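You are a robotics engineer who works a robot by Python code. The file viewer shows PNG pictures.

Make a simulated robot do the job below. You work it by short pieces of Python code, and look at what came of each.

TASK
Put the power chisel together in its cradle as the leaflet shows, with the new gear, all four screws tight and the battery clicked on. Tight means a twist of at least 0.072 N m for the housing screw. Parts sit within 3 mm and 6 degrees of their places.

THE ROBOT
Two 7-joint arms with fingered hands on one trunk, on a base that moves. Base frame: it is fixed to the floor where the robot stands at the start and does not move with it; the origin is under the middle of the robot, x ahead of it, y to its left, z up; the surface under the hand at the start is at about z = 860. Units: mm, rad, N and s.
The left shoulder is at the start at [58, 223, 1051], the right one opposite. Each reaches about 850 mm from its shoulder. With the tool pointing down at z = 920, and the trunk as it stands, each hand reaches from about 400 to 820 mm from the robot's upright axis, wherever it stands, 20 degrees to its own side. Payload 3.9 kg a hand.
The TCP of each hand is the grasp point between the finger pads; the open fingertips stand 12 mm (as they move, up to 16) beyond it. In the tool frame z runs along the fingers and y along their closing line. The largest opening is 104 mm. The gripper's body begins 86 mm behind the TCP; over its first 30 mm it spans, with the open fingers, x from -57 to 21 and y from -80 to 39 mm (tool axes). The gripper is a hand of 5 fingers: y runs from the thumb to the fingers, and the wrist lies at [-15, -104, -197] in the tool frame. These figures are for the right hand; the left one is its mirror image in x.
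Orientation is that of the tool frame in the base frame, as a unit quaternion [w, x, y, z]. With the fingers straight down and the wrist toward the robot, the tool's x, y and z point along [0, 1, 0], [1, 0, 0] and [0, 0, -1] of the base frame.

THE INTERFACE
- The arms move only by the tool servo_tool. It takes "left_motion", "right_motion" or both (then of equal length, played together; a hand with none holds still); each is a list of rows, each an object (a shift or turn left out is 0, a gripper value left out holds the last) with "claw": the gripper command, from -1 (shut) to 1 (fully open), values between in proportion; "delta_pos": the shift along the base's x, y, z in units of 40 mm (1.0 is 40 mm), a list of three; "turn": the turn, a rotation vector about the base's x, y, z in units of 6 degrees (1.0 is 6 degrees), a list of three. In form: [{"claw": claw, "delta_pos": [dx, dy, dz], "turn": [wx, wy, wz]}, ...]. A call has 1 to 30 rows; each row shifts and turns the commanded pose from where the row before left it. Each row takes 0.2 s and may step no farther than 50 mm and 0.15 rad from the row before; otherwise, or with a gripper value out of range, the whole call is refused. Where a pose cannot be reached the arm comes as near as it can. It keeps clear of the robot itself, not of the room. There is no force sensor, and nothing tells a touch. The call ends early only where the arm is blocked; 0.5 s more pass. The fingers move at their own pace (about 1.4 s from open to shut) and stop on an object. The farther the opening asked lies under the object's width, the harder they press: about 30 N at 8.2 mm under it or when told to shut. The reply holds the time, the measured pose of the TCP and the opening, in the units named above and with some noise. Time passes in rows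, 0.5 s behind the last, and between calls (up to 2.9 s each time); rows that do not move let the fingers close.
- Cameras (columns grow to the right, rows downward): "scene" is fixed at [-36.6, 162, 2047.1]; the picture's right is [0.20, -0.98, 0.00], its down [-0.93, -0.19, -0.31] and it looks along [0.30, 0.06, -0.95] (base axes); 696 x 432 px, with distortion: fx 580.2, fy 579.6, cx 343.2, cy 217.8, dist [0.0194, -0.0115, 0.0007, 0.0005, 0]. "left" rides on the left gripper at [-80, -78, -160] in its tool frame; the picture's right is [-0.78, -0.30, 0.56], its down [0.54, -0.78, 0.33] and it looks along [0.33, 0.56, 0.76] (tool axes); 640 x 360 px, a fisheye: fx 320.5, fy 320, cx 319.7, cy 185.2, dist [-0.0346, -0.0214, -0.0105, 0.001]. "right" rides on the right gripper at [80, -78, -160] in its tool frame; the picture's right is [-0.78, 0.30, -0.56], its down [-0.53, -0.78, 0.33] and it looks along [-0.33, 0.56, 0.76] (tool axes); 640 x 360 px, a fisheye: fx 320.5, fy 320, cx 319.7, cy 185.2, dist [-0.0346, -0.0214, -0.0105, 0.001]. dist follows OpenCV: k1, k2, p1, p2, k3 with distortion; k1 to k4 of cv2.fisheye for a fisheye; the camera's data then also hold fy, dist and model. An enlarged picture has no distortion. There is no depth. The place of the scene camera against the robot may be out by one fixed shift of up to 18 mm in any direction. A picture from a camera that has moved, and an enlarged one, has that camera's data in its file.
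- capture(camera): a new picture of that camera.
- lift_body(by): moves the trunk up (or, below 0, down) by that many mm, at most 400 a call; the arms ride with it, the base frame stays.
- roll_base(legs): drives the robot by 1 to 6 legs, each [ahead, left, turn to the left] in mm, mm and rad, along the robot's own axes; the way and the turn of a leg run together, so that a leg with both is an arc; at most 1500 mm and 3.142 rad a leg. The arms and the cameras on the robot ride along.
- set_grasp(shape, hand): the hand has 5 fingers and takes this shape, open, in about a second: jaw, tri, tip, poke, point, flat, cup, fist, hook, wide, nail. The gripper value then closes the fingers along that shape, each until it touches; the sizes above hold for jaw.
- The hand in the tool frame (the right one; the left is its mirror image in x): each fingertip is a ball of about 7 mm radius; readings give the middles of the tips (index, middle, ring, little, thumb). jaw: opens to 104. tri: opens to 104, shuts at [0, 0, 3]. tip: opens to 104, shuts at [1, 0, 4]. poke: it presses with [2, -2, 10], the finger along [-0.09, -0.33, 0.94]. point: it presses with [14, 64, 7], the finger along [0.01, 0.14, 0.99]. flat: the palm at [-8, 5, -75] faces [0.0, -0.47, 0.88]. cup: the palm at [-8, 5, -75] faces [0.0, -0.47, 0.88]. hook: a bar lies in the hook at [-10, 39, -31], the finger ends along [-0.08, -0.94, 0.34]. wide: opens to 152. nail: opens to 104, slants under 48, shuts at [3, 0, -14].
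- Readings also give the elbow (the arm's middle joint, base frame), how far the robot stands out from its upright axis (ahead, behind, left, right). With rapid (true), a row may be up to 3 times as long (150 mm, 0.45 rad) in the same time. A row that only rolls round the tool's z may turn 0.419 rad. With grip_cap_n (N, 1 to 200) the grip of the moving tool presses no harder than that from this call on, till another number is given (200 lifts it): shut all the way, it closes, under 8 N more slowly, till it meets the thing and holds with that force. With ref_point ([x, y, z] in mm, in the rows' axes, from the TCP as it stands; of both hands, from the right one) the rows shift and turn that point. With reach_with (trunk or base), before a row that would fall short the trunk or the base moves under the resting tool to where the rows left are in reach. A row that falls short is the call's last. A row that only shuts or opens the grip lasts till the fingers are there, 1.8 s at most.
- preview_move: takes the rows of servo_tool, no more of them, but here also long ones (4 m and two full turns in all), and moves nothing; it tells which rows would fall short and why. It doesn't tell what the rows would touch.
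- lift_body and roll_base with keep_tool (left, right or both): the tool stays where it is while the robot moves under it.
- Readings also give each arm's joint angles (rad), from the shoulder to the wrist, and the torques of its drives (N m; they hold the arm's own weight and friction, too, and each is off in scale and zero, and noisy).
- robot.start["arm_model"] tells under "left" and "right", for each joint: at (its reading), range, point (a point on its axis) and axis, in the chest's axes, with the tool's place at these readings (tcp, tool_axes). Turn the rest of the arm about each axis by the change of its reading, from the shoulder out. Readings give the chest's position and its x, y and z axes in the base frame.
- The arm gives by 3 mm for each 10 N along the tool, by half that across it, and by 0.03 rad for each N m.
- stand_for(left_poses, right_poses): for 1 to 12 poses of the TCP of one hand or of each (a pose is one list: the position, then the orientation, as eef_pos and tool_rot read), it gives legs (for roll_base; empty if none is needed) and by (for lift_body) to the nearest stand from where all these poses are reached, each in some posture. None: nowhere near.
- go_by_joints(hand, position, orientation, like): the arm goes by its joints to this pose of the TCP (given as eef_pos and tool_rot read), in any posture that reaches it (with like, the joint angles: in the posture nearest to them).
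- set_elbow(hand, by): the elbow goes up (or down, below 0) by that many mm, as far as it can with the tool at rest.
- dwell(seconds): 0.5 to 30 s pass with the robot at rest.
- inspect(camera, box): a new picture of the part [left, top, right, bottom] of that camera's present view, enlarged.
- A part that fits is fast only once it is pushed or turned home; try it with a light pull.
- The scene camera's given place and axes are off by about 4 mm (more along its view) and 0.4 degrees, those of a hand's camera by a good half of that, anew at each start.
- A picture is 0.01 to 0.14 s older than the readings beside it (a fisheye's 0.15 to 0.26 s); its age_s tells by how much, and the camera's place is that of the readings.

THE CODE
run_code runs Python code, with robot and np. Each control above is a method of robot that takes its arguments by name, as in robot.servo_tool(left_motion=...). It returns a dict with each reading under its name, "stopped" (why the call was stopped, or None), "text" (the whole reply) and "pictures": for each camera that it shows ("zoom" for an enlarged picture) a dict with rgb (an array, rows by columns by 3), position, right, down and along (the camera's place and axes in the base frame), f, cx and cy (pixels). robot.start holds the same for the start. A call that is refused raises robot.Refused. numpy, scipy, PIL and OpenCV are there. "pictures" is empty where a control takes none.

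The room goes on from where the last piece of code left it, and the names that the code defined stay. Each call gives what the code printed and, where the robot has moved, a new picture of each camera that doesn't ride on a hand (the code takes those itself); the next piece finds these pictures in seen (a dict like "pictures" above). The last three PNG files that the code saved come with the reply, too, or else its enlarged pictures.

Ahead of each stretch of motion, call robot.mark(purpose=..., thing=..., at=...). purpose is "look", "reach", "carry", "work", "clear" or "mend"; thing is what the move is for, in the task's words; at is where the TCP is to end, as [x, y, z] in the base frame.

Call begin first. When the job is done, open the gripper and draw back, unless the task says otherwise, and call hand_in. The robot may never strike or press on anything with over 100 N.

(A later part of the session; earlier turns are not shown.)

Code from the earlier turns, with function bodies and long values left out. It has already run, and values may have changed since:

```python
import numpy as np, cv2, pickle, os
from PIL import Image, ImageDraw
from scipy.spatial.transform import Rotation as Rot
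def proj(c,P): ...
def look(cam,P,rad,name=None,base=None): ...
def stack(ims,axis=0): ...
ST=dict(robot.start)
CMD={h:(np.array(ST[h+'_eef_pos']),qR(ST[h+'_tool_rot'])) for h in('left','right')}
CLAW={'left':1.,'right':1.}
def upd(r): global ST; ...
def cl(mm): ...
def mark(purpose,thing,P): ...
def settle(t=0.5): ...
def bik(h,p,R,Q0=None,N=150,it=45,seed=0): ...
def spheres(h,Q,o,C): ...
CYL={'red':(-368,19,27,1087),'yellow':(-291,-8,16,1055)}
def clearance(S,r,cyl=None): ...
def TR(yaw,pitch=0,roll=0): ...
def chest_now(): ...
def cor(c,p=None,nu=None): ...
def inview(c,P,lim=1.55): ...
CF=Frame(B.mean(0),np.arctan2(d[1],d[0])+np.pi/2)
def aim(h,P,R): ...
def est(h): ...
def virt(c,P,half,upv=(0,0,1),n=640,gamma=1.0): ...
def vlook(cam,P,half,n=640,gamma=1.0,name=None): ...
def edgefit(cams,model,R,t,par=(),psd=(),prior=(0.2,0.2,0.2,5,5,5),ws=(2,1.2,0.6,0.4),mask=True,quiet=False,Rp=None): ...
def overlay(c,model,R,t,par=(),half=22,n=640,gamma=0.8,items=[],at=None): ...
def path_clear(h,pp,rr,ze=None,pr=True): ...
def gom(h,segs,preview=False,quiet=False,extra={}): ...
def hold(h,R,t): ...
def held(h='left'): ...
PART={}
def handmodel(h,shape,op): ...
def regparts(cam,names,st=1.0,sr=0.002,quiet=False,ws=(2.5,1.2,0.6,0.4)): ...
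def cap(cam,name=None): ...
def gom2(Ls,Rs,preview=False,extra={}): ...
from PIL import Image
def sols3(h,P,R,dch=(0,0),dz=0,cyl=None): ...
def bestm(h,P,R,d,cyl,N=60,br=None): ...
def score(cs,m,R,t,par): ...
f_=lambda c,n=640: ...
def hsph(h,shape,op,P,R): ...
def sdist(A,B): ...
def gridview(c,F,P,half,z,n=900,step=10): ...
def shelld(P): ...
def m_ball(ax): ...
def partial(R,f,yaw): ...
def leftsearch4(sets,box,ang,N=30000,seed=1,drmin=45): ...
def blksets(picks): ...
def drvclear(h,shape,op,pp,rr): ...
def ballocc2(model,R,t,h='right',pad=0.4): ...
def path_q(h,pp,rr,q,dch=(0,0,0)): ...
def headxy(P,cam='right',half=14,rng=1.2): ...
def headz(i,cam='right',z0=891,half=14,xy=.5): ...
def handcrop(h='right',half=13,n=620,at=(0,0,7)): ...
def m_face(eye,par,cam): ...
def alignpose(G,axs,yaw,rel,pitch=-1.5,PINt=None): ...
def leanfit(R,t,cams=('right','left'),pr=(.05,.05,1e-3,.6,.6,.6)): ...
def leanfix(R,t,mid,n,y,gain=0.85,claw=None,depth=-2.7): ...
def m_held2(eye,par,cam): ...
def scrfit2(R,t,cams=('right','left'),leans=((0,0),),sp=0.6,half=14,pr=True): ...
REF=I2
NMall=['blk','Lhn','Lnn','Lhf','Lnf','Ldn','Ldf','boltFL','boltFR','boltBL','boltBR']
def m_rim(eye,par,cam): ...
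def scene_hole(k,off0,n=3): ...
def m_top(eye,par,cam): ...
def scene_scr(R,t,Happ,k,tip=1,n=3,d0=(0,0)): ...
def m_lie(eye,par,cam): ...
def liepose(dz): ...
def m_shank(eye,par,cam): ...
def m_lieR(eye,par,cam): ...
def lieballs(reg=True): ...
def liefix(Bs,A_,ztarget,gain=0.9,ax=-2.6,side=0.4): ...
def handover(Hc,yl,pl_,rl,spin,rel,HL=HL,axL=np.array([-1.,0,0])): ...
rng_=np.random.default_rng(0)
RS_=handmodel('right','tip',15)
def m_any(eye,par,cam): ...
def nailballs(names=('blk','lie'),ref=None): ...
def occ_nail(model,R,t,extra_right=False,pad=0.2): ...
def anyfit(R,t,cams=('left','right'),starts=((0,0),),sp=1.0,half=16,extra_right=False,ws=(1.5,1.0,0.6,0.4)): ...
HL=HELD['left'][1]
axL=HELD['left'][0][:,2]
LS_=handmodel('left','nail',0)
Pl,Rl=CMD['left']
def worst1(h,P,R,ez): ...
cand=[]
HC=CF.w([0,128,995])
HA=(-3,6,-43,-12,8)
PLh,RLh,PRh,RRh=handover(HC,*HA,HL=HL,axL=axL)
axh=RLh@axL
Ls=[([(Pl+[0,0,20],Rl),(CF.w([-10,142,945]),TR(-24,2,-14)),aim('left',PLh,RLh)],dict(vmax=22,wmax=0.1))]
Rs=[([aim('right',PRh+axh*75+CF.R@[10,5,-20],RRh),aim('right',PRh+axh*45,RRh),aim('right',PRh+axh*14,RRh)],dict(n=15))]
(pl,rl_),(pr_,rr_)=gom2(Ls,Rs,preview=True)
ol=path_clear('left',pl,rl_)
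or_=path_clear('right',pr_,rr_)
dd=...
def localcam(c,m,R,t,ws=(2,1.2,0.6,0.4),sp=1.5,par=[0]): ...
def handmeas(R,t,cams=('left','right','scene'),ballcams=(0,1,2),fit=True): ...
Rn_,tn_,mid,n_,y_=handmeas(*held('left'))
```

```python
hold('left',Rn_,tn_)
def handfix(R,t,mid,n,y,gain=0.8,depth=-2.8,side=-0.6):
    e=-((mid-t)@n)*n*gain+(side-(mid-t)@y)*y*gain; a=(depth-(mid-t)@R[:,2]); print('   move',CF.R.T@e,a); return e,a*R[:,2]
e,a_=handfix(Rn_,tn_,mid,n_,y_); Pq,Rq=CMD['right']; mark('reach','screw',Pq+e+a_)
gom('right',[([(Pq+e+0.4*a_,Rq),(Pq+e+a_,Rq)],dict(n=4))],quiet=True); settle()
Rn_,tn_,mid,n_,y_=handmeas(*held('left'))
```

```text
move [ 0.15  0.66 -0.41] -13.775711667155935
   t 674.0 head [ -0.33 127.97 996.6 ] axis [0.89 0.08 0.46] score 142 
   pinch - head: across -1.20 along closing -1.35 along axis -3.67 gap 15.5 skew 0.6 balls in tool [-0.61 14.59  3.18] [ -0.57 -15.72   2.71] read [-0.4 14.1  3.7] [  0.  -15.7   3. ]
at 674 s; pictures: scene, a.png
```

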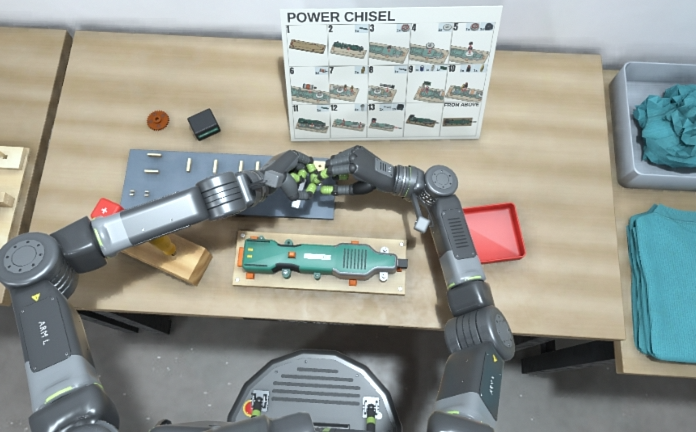

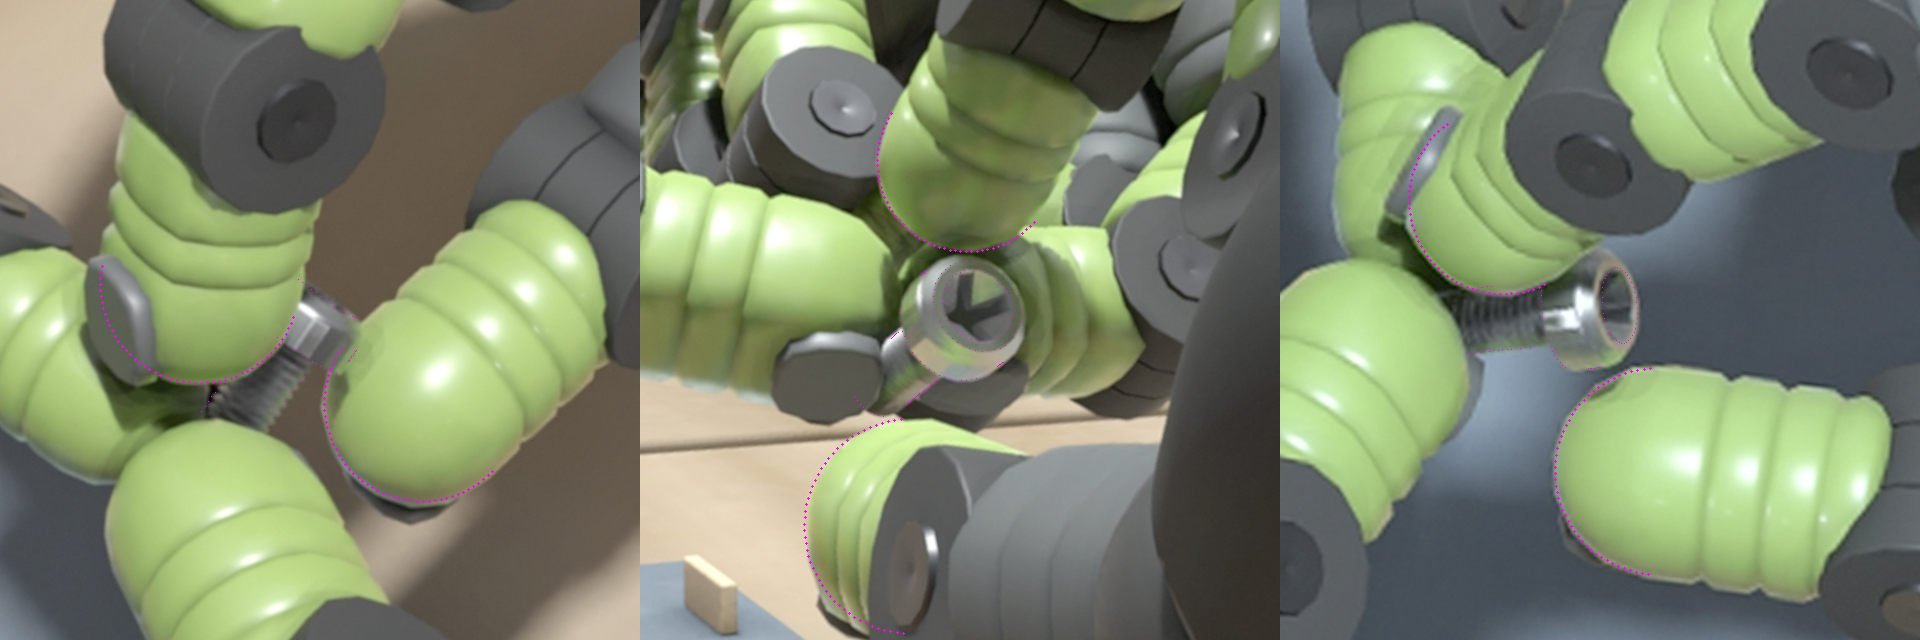

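```python
hold('left',Rn_,tn_); e,a_=handfix(Rn_,tn_,mid,n_,y_,gain=0.95); Pq,Rq=CMD['right']
gom('right',[([(Pq+e+a_*0.9,Rq)],dict(n=1))],quiet=True); settle()
Rn_,tn_,mid,n_,y_=handmeas(*held('left'))
```

```text
move [-0.22  1.31  0.22] 0.8701139686962298
   t 675.1 head [ -0.3  127.91 996.68] axis [0.89 0.07 0.46] score 157 
   pinch - head: across -0.29 along closing -0.05 along axis -2.60 gap 15.4 skew 0.2 balls in tool [-0.46 14.48  2.82] [ -0.44 -15.72   2.11] read [-0.4 14.1  3.7] [  0.  -15.7   3. ]
at 675 s; pictures: scene, a.png
```

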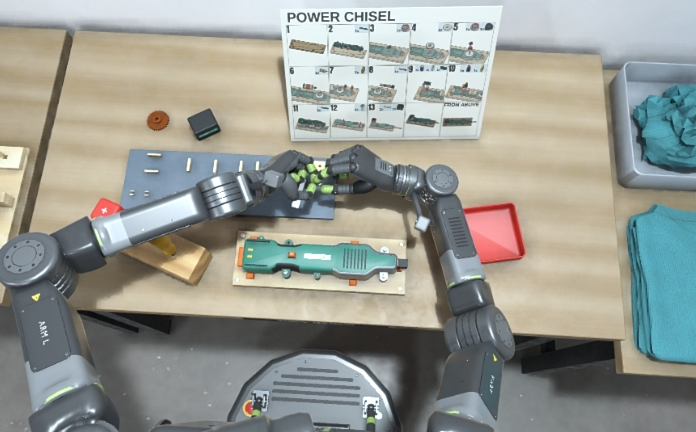

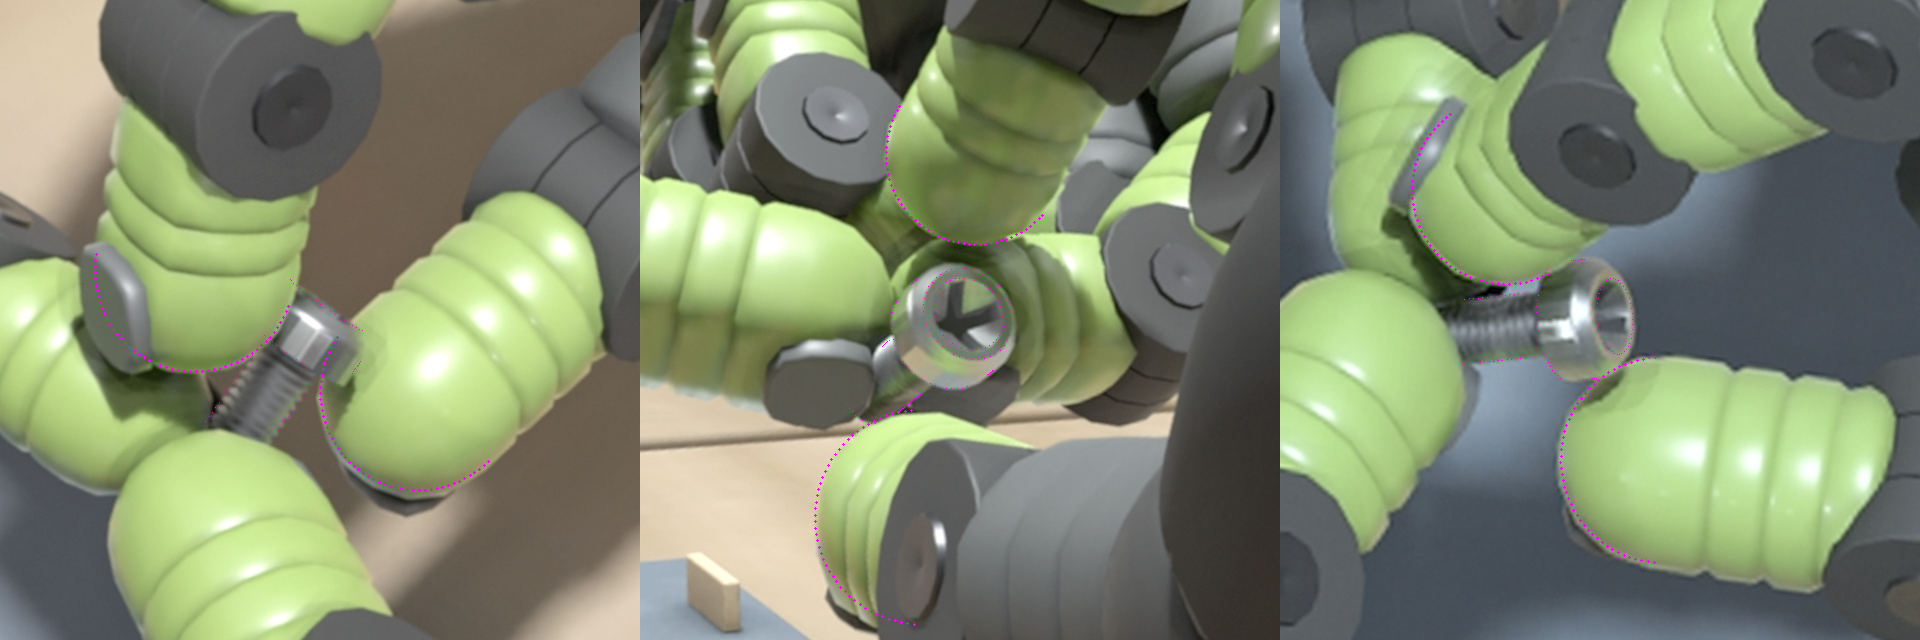

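```python
hold('left',Rn_,tn_)
r=upd(robot.servo_tool(right_motion=[{'claw':-1.0}],grip_cap_n=3)); CLAW['right']=-1.0; settle(1.2); print(ST['right_opening'],ST['left_fingertips'][0],ST['left_fingertips'][4])
Rn_,tn_,mid,n_,y_=handmeas(*held('left')); stack([REF,handcrop()],1).save('b.png')
```

```text
0.0 [-4.4, 5.0, -13.8] [-2.8, -9.3, -15.8]
   t 677.4 head [ -0.37 127.86 996.63] axis [0.88 0.06 0.47] score 22 
   pinch - head: across -1.31 along closing 0.03 along axis -2.85 gap 7.2 skew 1.0 balls in tool [ 2.05 10.29  3.41] [  0.06 -11.58   2.84] read [0.4 9.5 4.8] [-0.1 -9.9  4.1]
at 677 s; pictures: scene, a.png, b.png
```

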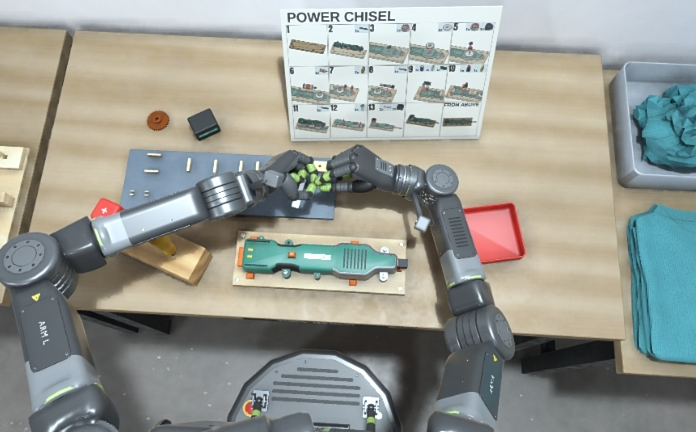

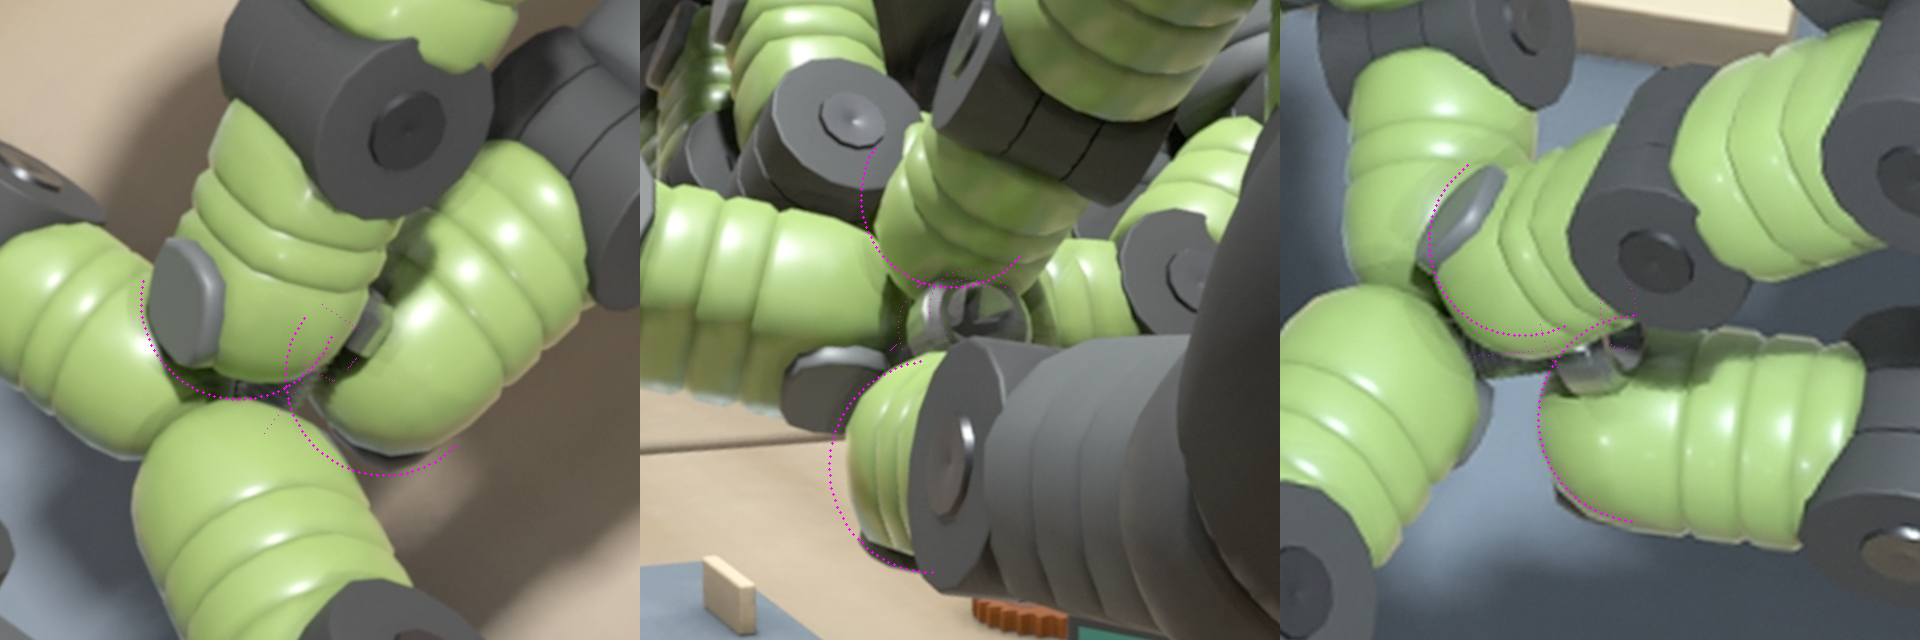

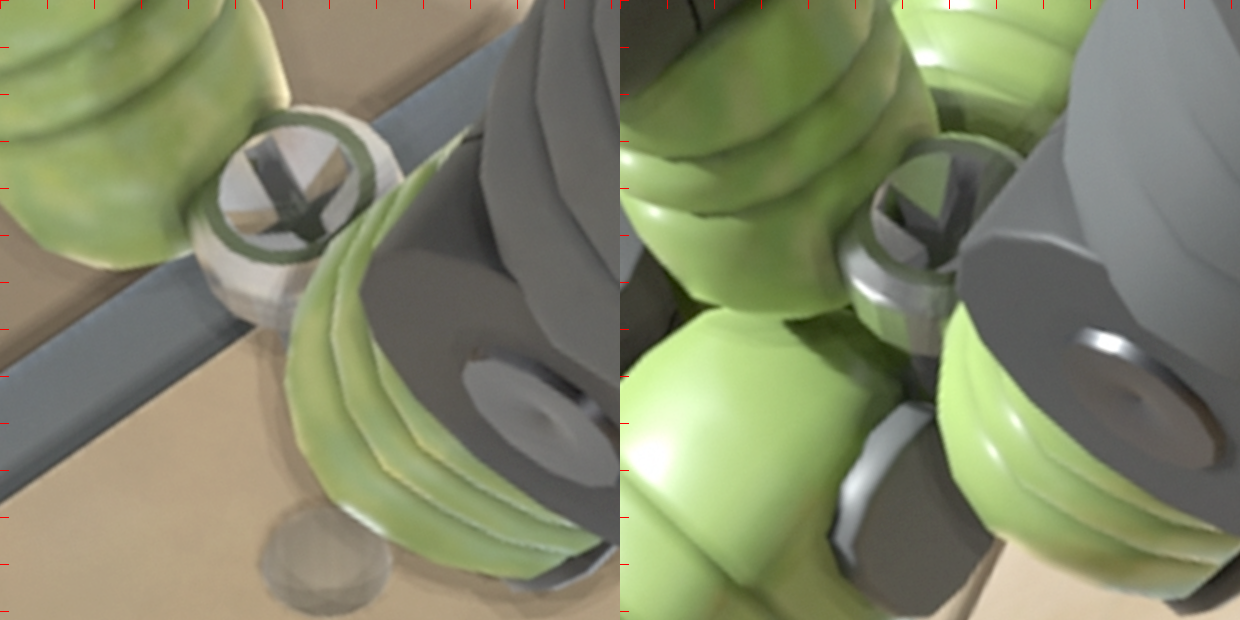

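```python
I0=handcrop(); settle(1.0); regparts('left',['Lnf','boltFR','boltBR']); regparts('right',['Lhn','Lhf','Ldf','boltFL','boltBL']); I1=handcrop(); stack([I0,I1],1).save('b.png'); print(ST['right_opening'],ST['right_fingertips'][0],ST['right_fingertips'][4])
R,t=held('left'); cs=[cor(look(c,t-3*R[:,2],26)) for c in('left','right','scene')]
pe_,Re_=est('right'); F=np.array(ST['right_fingertips']); Bs=[]; AX=([0,-0.25,0.97],[0,0.1,0.99])
for f,ax,r in zip((F[0],F[4]),AX,(7.0,7.8)):
    _,tb,_=edgefit(cs,m_ball(Re_@np.array(ax)),np.eye(3),pe_+Re_@(f-[0.7,0,0]),[r],psd=[.05],prior=(1e-5,1e-5,1e-5,1.2,1.2,1.2),ws=(1.5,0.8,0.5),mask=False,quiet=True); Bs.append(tb)
R,t,_=edgefit(cs,occ_nail(m_any,R,t,True),R,t,[0],psd=[1],prior=(.03,.03,1e-4,.7,.7,.7),ws=(1.2,0.7,0.4),quiet=True)
y=(Bs[0]-Bs[1])/np.linalg.norm(Bs[0]-Bs[1]); n=np.cross(y,R[:,2]); n/=np.linalg.norm(n); B3=np.c_[n,y,R[:,2]]; print([B3.T@(b-t) for b in Bs],[Re_.T@(b-pe_) for b in Bs],Re_.T@(t-pe_))
ims=[]
for c in cs:
    v=virt(c,t-3*R[:,2],17,n=640,gamma=0.7); I=Image.fromarray(v['rgb']); d=ImageDraw.Draw(I)
    for tb,ax,r in zip(Bs,AX,(7.0,7.8)):
        for x,y2 in proj(v,m_ball(Re_@np.array(ax))(c['position']-tb,[r],'')[0]['P']+tb): d.ellipse([x-1,y2-1,x+1,y2+1],fill=(255,0,255))
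    for e in m_any(R.T@(c['position']-t),[0],''):
        for x,y2 in proj(v,e['P']@R.T+t): d.ellipse([x-1,y2-1,x+1,y2+1],fill=(255,0,0))
    ims.append(I)
stack(ims,1).save('a.png')
```

```text
left true [-10.12 128.63 980.47] yaw -3.15 true-cmd [-1.67 -1.62 -0.27] Lnf 52/104 boltFR 50/50 boltBR 50/50
  right true [ -0.53 127.89 996.57] yaw 52.81 true-cmd [-1.35  0.39  1.42] Lhf 116/118 Ldf 15/28 boltFL 0/15 boltBL 41/50
0.0 [0.4, 9.5, 4.8] [-0.1, -9.9, 4.1]
[array([ 0.09,  9.87, -5.58]), array([  0.09, -10.41,  -3.66])] [array([-0.4 ,  9.33,  5.88]), array([ -0.62, -10.81,   3.5 ])] [0.11 0.07 0.13]
at 678 s; pictures: scene, b.png, a.png
```

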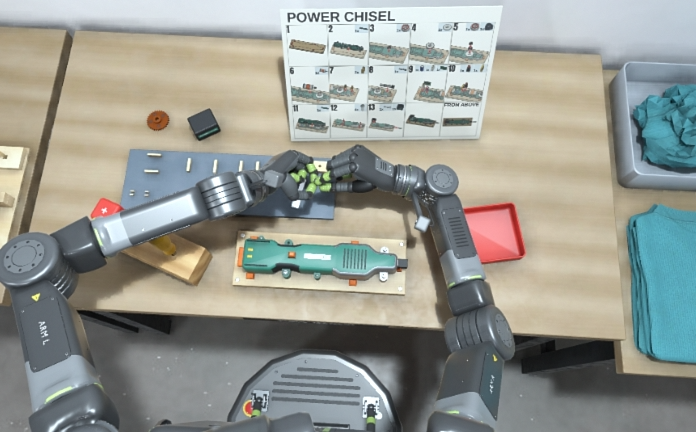

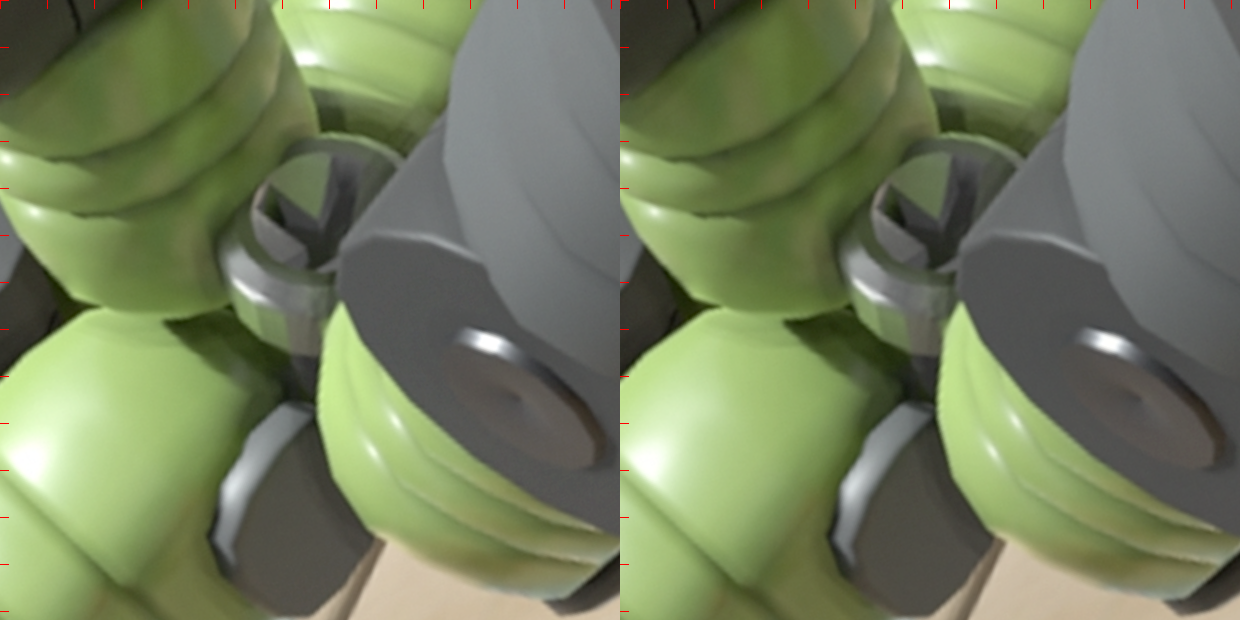

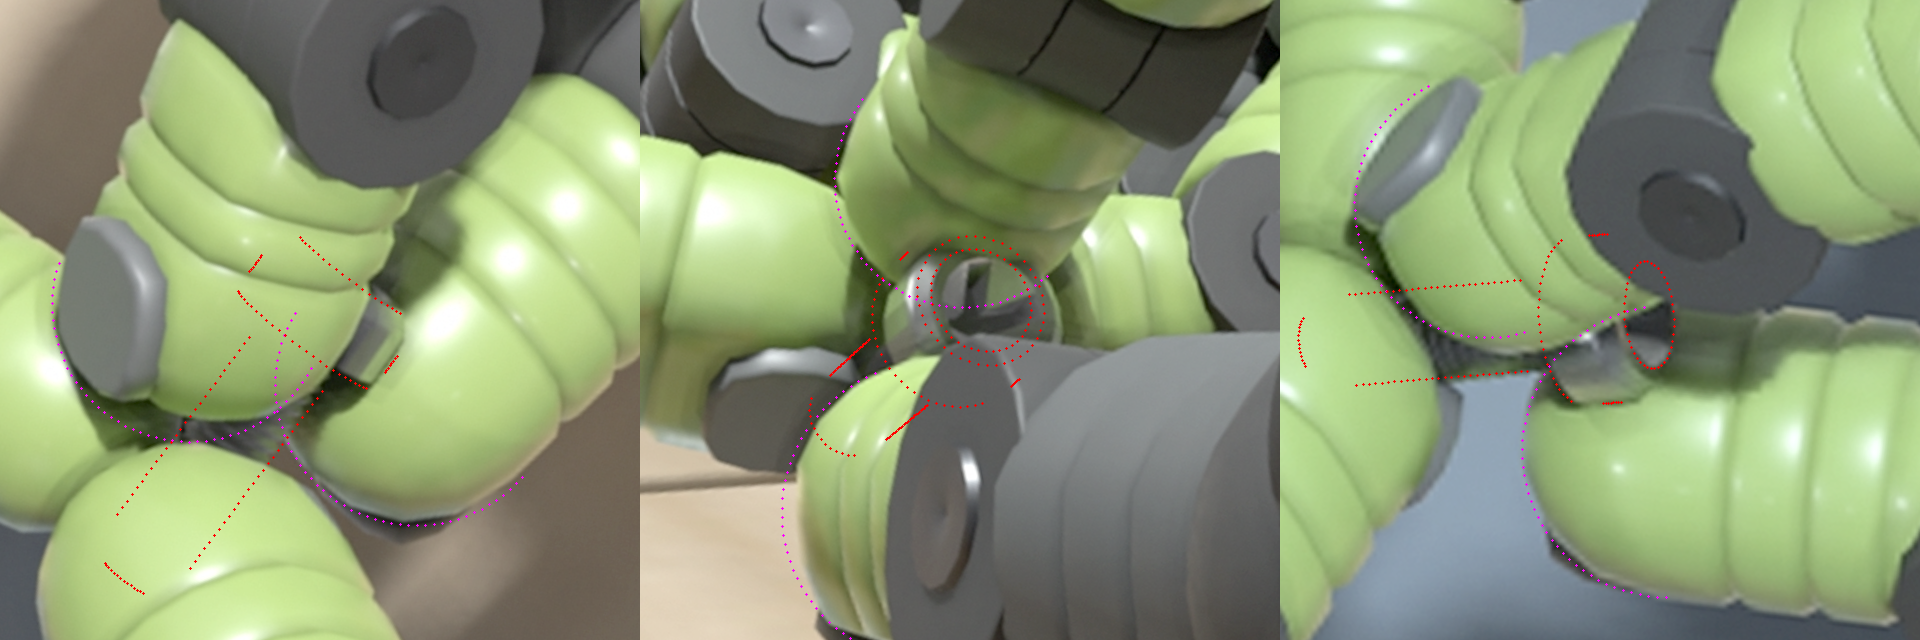

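```python
mark('clear','screw',CMD['left'][0])
r=upd(robot.servo_tool(left_motion=[{'claw':cl(16)}])); CLAW['left']=cl(16); settle(); print(ST['right_opening'],ST['right_fingertips'][0],ST['right_fingertips'][4],ST['left_fingertips'][0],ST['left_fingertips'][4])
regparts('left',['Lnf','boltFR','boltBR'],quiet=True); regparts('right',['Lhn','Lhf','Ldf','boltBL'],quiet=True); I2=handcrop(); stack([I1,I2],1).save('b.png')
cs=[cor(look(c,t-8*R[:,2],24)) for c in('left','right','scene')]
stack([overlay(c,m_any,R,t,[0],half=19,n=640,at=t-8*R[:,2],gamma=0.7) for c in cs],1).save('a.png')
```

```text
0.0 [1.5, 5.2, 4.2] [0.5, -7.4, 2.8] [-3.0, 15.8, -13.2] [-1.5, -15.9, -14.7]
at 681 s; pictures: scene, b.png, a.png
```

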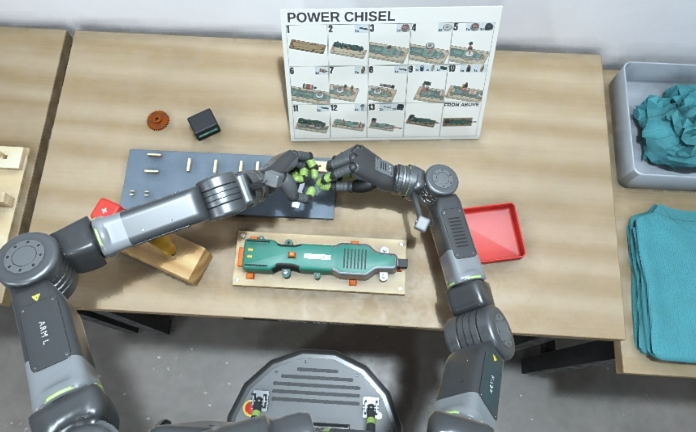

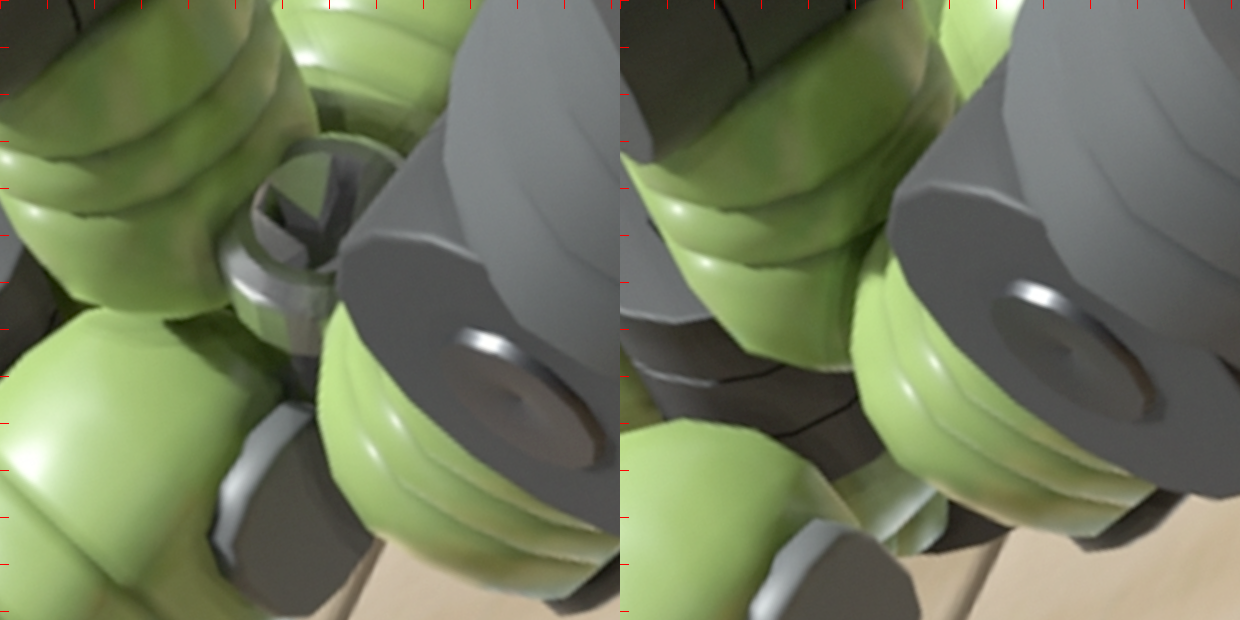

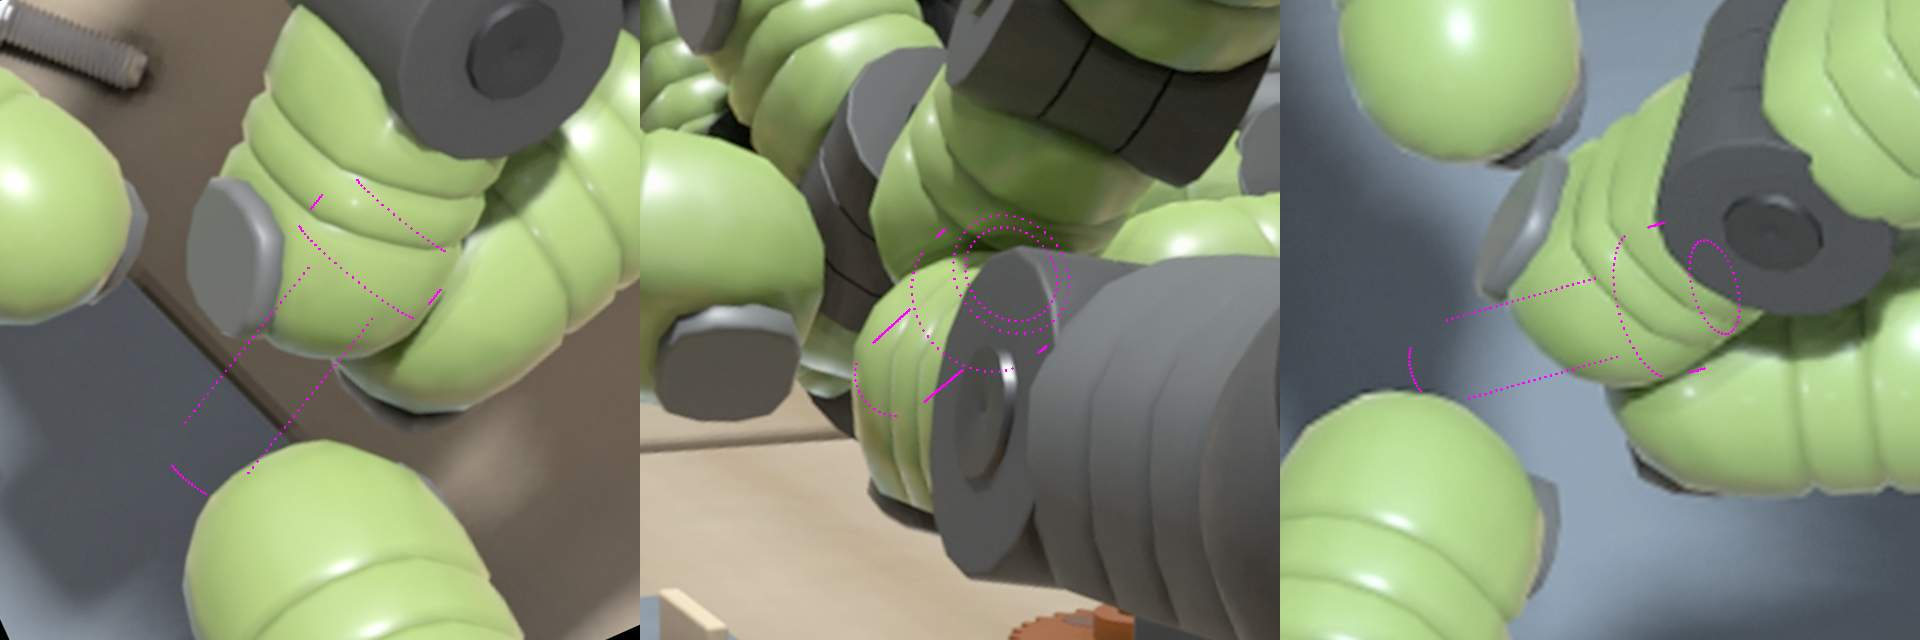

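```python
bl=cap('left'); f_(bl,720).save('b.png')
c=cor(look('scene',CF.w([40,190,862]),90)); gridview(c,CF,(40,190),75,862,n=900).save('a.png')
```

```text
at 681 s; pictures: b.png, a.png
```

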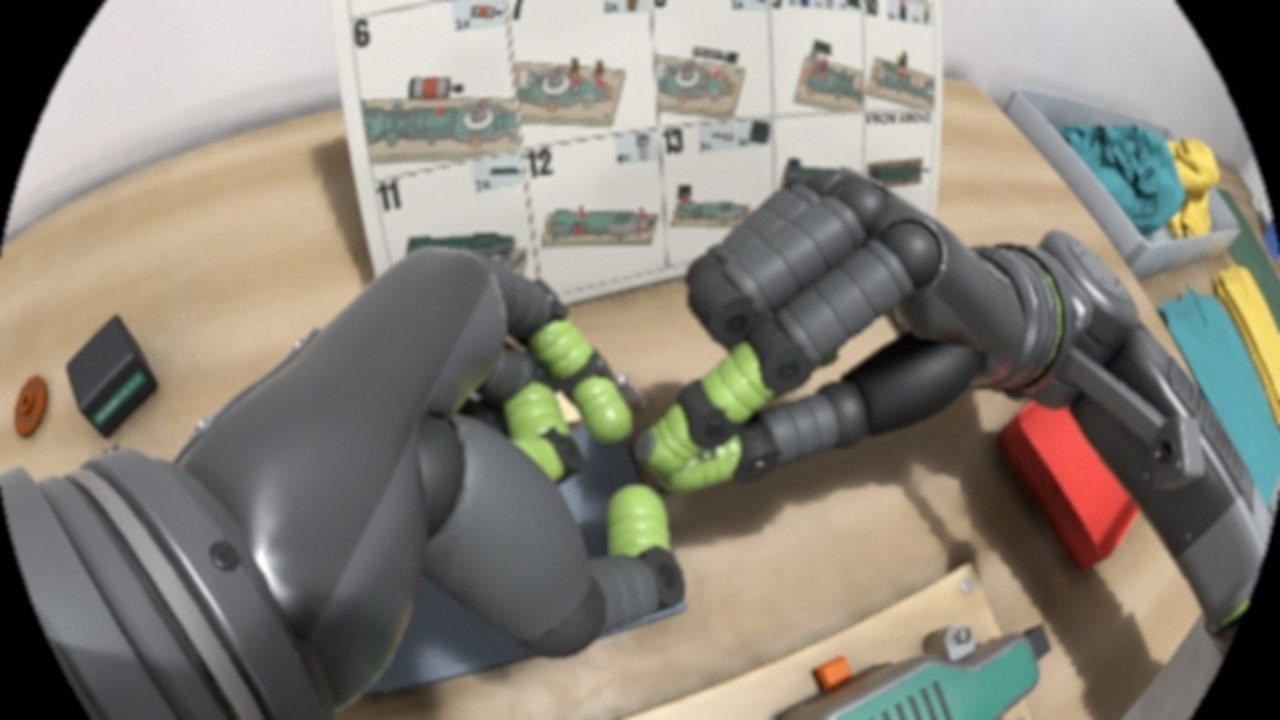

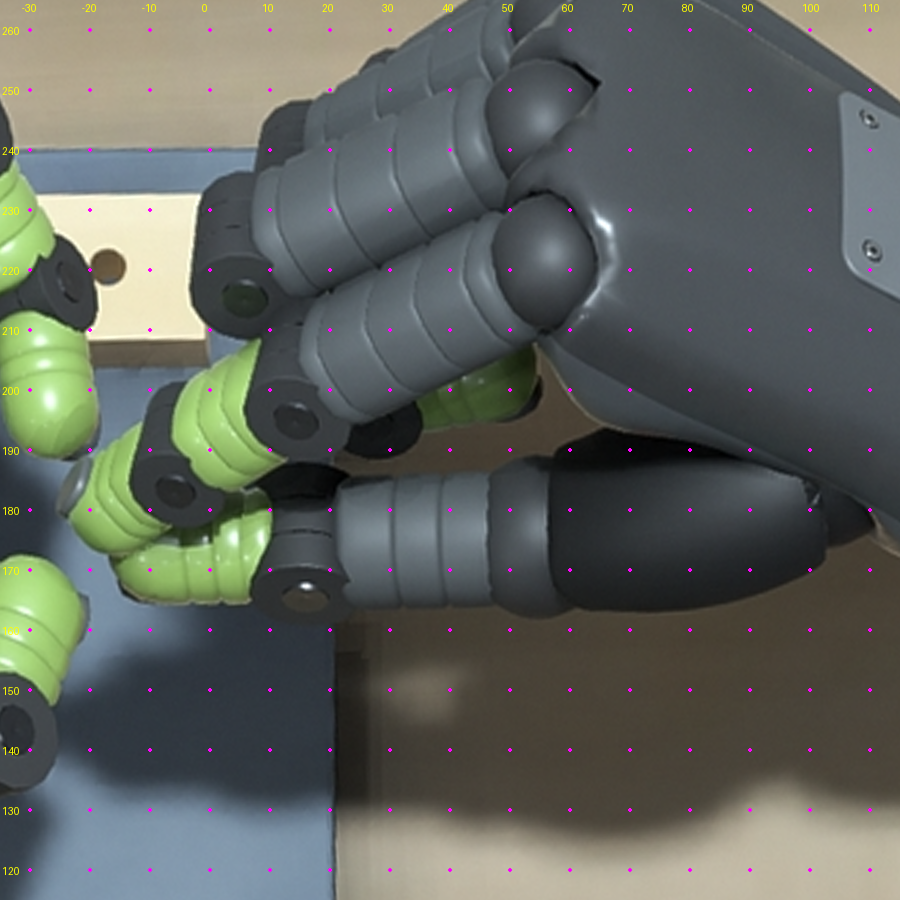

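```python
c=cor(bl); g=CF.w(np.array([[u,v,863] for u in range(0,120,4) for v in range(150,290,4)],float)); uv=proj(c,g); j=np.linalg.norm(uv-[314,194],axis=1).argmin(); C_=g[j]; print(CF.l(C_))
c=cor(look('left',C_,50)); q=CF.l(C_); stack([gridview(c,CF,(q[0],q[1]),40,863,n=900),Image.fromarray(virt(c,C_,26,n=900,gamma=0.6)['rgb'])],1).save('a.png')
```

```text
[ 36. 222. 863.]
at 681 s; pictures: a.png
```

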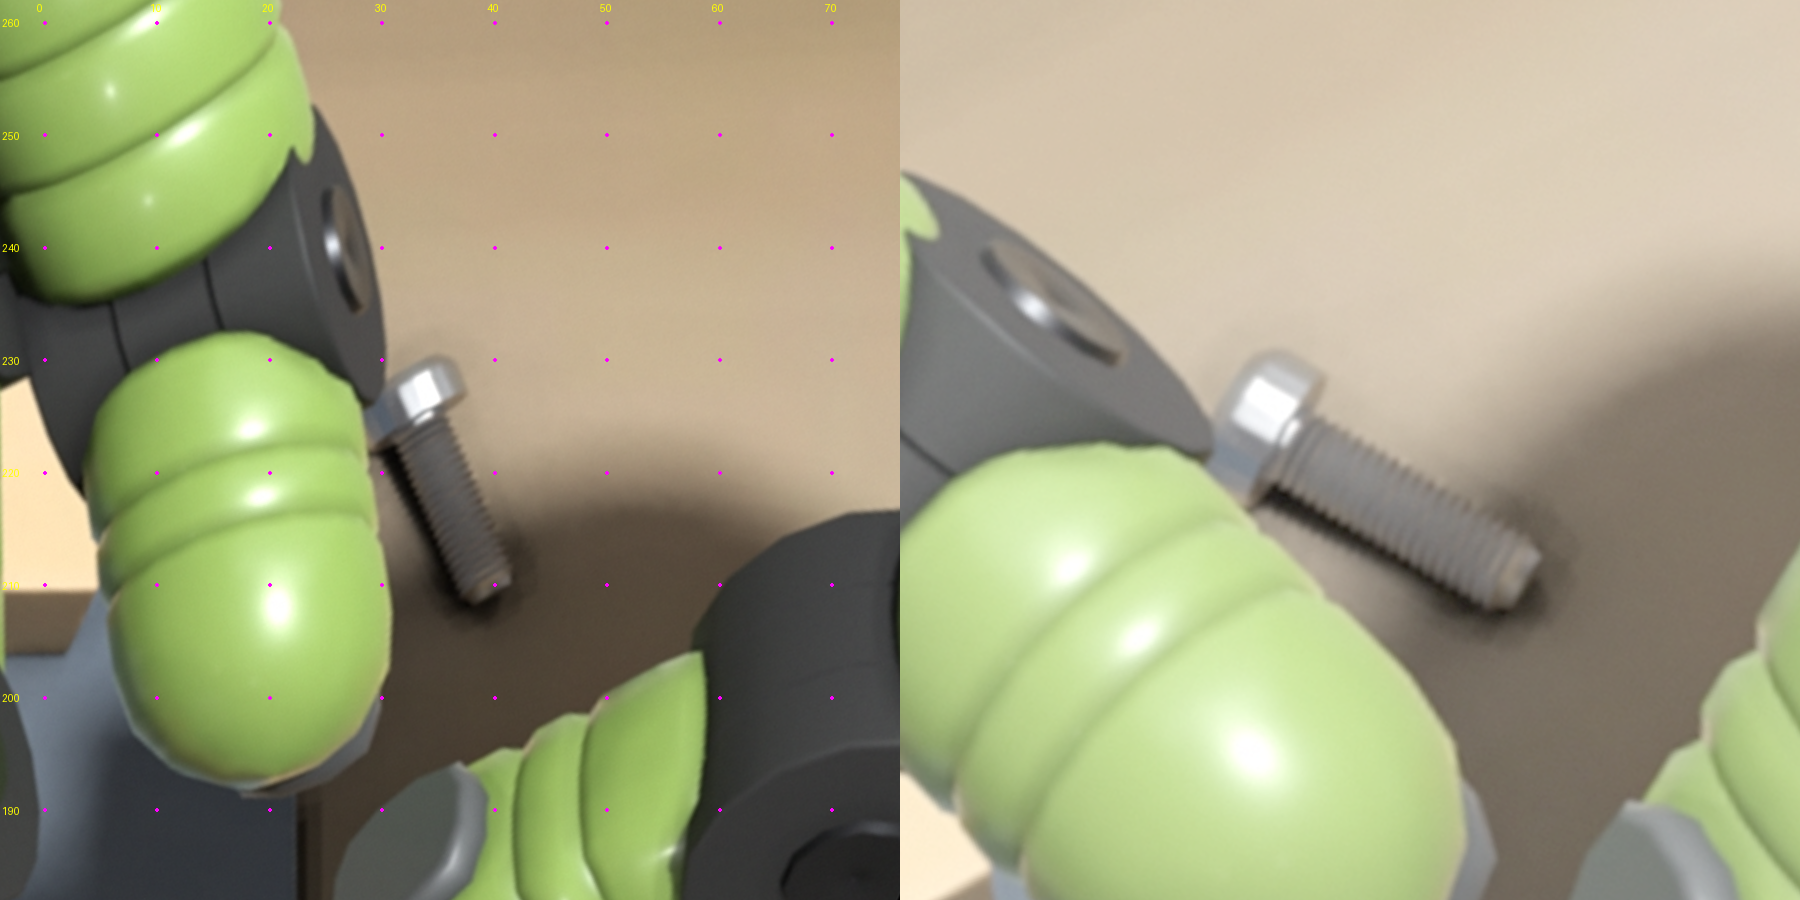

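```python
PINL=np.array([0.6,0.3,2.9]); HRn=np.array([18.0,-1.9,-5.1]); axRn=np.array([0.97,0.04,0.24])
def handoverM(Hc,yr,pr,rr,spin,rel,HR=HRn,axR=axRn):
    RR=TR(yr,pr,rr); PR=Hc-RR@HR; ax=RR@axR; ax=ax/np.linalg.norm(ax); y=-RR[:,2]; y=y-ax*(y@ax); y/=np.linalg.norm(y); y=Rot.from_rotvec(np.radians(spin)*ax).as_matrix()@y
    RL=np.c_[np.cross(y,-ax),y,-ax]@Rot.from_rotvec([np.radians(-1.5),0,0]).as_matrix()@Rot.from_rotvec([0,np.radians(rel),0]).as_matrix()
    return Hc-2.4*ax-RL@PINL,RL,PR,RR
for p_ in((80,170),(100,150),(130,140),(45,222)):
    print(p_,[sols3('right',CF.w([*p_,852.5]),TR(y_))[:70] for y_ in(-66,-40,0)])
LT_=handmodel('left','tip',15); RN_=handmodel('right','nail',0); cand=[]
for i in range(1500):
    Hc=CF.w([rng_.uniform(40,150),rng_.uniform(100,190),rng_.uniform(900,990)]); a_=(rng_.uniform(-30,50),rng_.uniform(-10,20),rng_.uniform(40,80),rng_.uniform(0,20),-8)
    PL,RL,PR,RR=handoverM(Hc,*a_); SL=np.c_[PL+LT_[0][:,:3]@RL.T,LT_[0][:,3]]; SR=np.c_[PR+RN_[0][:,:3]@RR.T,RN_[0][:,3]]
    low=min((SL[:,2]-SL[:,3]).min(),(SR[:,2]-SR[:,3]).min()); sh=min((shelld(SL[:,:3])-SL[:,3]).min(),(shelld(SR[:,:3])-SR[:,3]).min())
    if low<885 or sh<25: continue
    mr,qr=bestm('right',PR,RR,(0,0,0),CYL,N=20)
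    if mr<0.4: continue
    ml,ql=bestm('left',PL,RL,(0,0,0),CYL,N=20)
    if ml<0.4: continue
    cand.append((min(ml,0.7)+min(mr,0.7)-(Hc[2]-900)/120,ml,mr,CF.l(Hc).round(0),np.round(a_),round(low),round(sh),ql.round(1),qr.round(1),(PL,RL)))
cand.sort(key=lambda x:-x[0]); print(len(cand))
for x in cand[:14]: print('%.2f %.2f'%x[1:3],*x[3:-1],round(worst1('left',*x[-1],(1080,1260))))
print(ST['left_joint angles'],ST['right_joint angles'])
```

```text
(80, 170) ['m 0.48 clr 94 elbow [ 210.  -50. 1180.] q [ 1.4  0.1 -2.   1.1  1.1 -1', 'm 0.61 clr 78 elbow [ 266.  -58. 1171.] q [ 1.3  0.3 -1.9  1.3  0.8 -1', 'm 0.78 clr 60 elbow [ 335.  -83. 1160.] q [ 1.3  0.5 -1.8  1.5  0.6 -1']
(100, 150) ['m 0.50 clr 115 elbow [ 233.  -47. 1199.] q [ 1.4  0.1 -2.1  1.2  1.1 -', 'm 0.61 clr 98 elbow [ 289.  -61. 1180.] q [ 1.4  0.3 -1.9  1.4  0.8 -1', 'm 0.92 clr 80 elbow [ 363. -107. 1135.] q [ 1.2  0.6 -1.6  1.6  0.6 -1']
(130, 140) ['m 0.50 clr 127 elbow [ 267.  -52. 1199.] q [ 1.4  0.3 -2.   1.3  1.1 -', 'm 0.61 clr 110 elbow [ 318.  -70. 1183.] q [ 1.4  0.4 -1.9  1.5  0.8 -', 'm 0.86 clr 92 elbow [ 387. -118. 1148.] q [ 1.2  0.7 -1.7  1.7  0.6 -1']
(45, 222) ['m 0.21 clr 43 elbow [ 120.  -73. 1139.] q [ 1.2 -0.2 -1.6  0.4  0.7 -1', 'm 0.42 clr 29 elbow [ 189.  -94. 1073.] q [ 1.   0.  -1.1  0.9  0.2 -1', 'm 0.52 clr 12 elbow [ 228. -133. 1024.] q [ 0.8  0.1 -0.7  1.2  0.2 -1']
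149
0.50 0.80 [117. 100. 924.] [12. -6. 57.  9. -8.] 890 26 [ 0.7  0.2 -0.9  1.2  2.1 -0.7 -1.4] [ 0.4  0.7 -0.5  1.5  1.8 -0.8 -0.1] -17
0.58 0.75 [130. 116. 938.] [25.  3. 60.  4. -8.] 899 36 [ 0.7  0.2 -0.9  1.3  1.9 -0.5 -1.1] [ 0.7  0.7 -0.8  1.2  2.1 -1.  -0.2] -9
0.57 0.68 [115. 166. 938.] [30. -3. 60. 18. -8.] 901 35 [ 0.7  0.2 -1.   1.2  1.7 -0.2 -0.8] [ 0.9  0.5 -0.8  0.7  2.2 -1.2 -0.5] -6
0.56 0.57 [100. 145. 925.] [ 34. -10.  61.   0.  -8.] 888 32 [ 0.6  0.2 -0.9  1.3  1.6 -0.4 -1. ] [ 0.9  0.5 -0.9  0.7  2.3 -1.2 -0.7] -17
0.60 0.79 [ 59. 181. 948.] [15. 18. 73. 18. -8.] 891 119 [ 1.4  0.2 -2.   0.8  0.1  0.7  2. ] [ 0.8  0.5 -0.7  1.   1.9 -1.   0.2] -13
0.45 0.97 [128. 103. 930.] [16. 10. 60.  1. -8.] 888 43 [ 0.8  0.1 -0.9  1.1  2.2 -0.7 -1.3] [ 0.5  0.7 -0.5  1.4  1.7 -1.   0.2] -8
0.51 0.89 [145. 113. 938.] [16. 10. 70. 18. -8.] 886 68 [ 0.8  0.1 -0.9  1.2  1.6 -0.6 -0.5] [ 0.5  0.6 -0.5  1.2  1.9 -1.1  0.1] -1
0.70 0.79 [ 59. 108. 961.] [ 5.  9. 79.  9. -8.] 898 42 [ 1.4  0.3 -1.9  1.1 -0.2  0.7  1.9] [ 1.1  0.8 -1.8  1.5  0.6  0.4  2.1] -8
0.42 0.77 [ 58. 164. 931.] [25. 18. 60.  3. -8.] 887 62 [ 0.6  0.  -0.4  1.   1.7 -1.  -1. ] [ 0.9  0.4 -0.7  0.8  1.7 -1.2  0.1] -36
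0.50 0.97 [126. 112. 942.] [16. 18. 58.  5. -8.] 901 46 [ 0.7  0.1 -0.9  1.   2.2 -0.8 -1.1] [ 0.7  0.7 -0.8  1.3  1.8 -1.   0.3] -9
0.58 0.65 [132. 141. 946.] [29. 20. 60. 17. -8.] 901 36 [ 0.7  0.2 -1.   1.2  1.7 -0.3 -0.4] [ 0.9  0.5 -0.8  0.9  1.9 -1.4  0. ] -3
0.60 0.56 [109. 131. 937.] [38. 13. 67. 17. -8.] 888 38 [ 0.6  0.2 -1.   1.5  0.7 -0.4  0.5] [ 0.9  0.4 -0.8  0.6  2.  -1.4 -0.2] -5
0.61 0.65 [148. 119. 950.] [37.  1. 64.  4. -8.] 907 45 [ 0.8  0.2 -1.2  1.4  0.8 -0.2  0.2] [ 0.9  0.6 -0.9  0.8  2.2 -1.4 -0.4] 5
0.48 0.64 [ 72. 104. 934.] [31. -6. 63. 11. -8.] 895 31 [ 0.6  0.4 -1.   1.6  1.1 -0.2 -0.3] [ 0.7  0.6 -0.9  1.1  2.2 -1.  -0.4] -9
[1.257, 0.62, -1.536, 1.712, 0.955, -0.63, 1.527] [0.712, 0.323, -0.611, 0.972, 2.405, -1.244, -1.342]
at 681 s; pictures: none, as the robot has not moved
```

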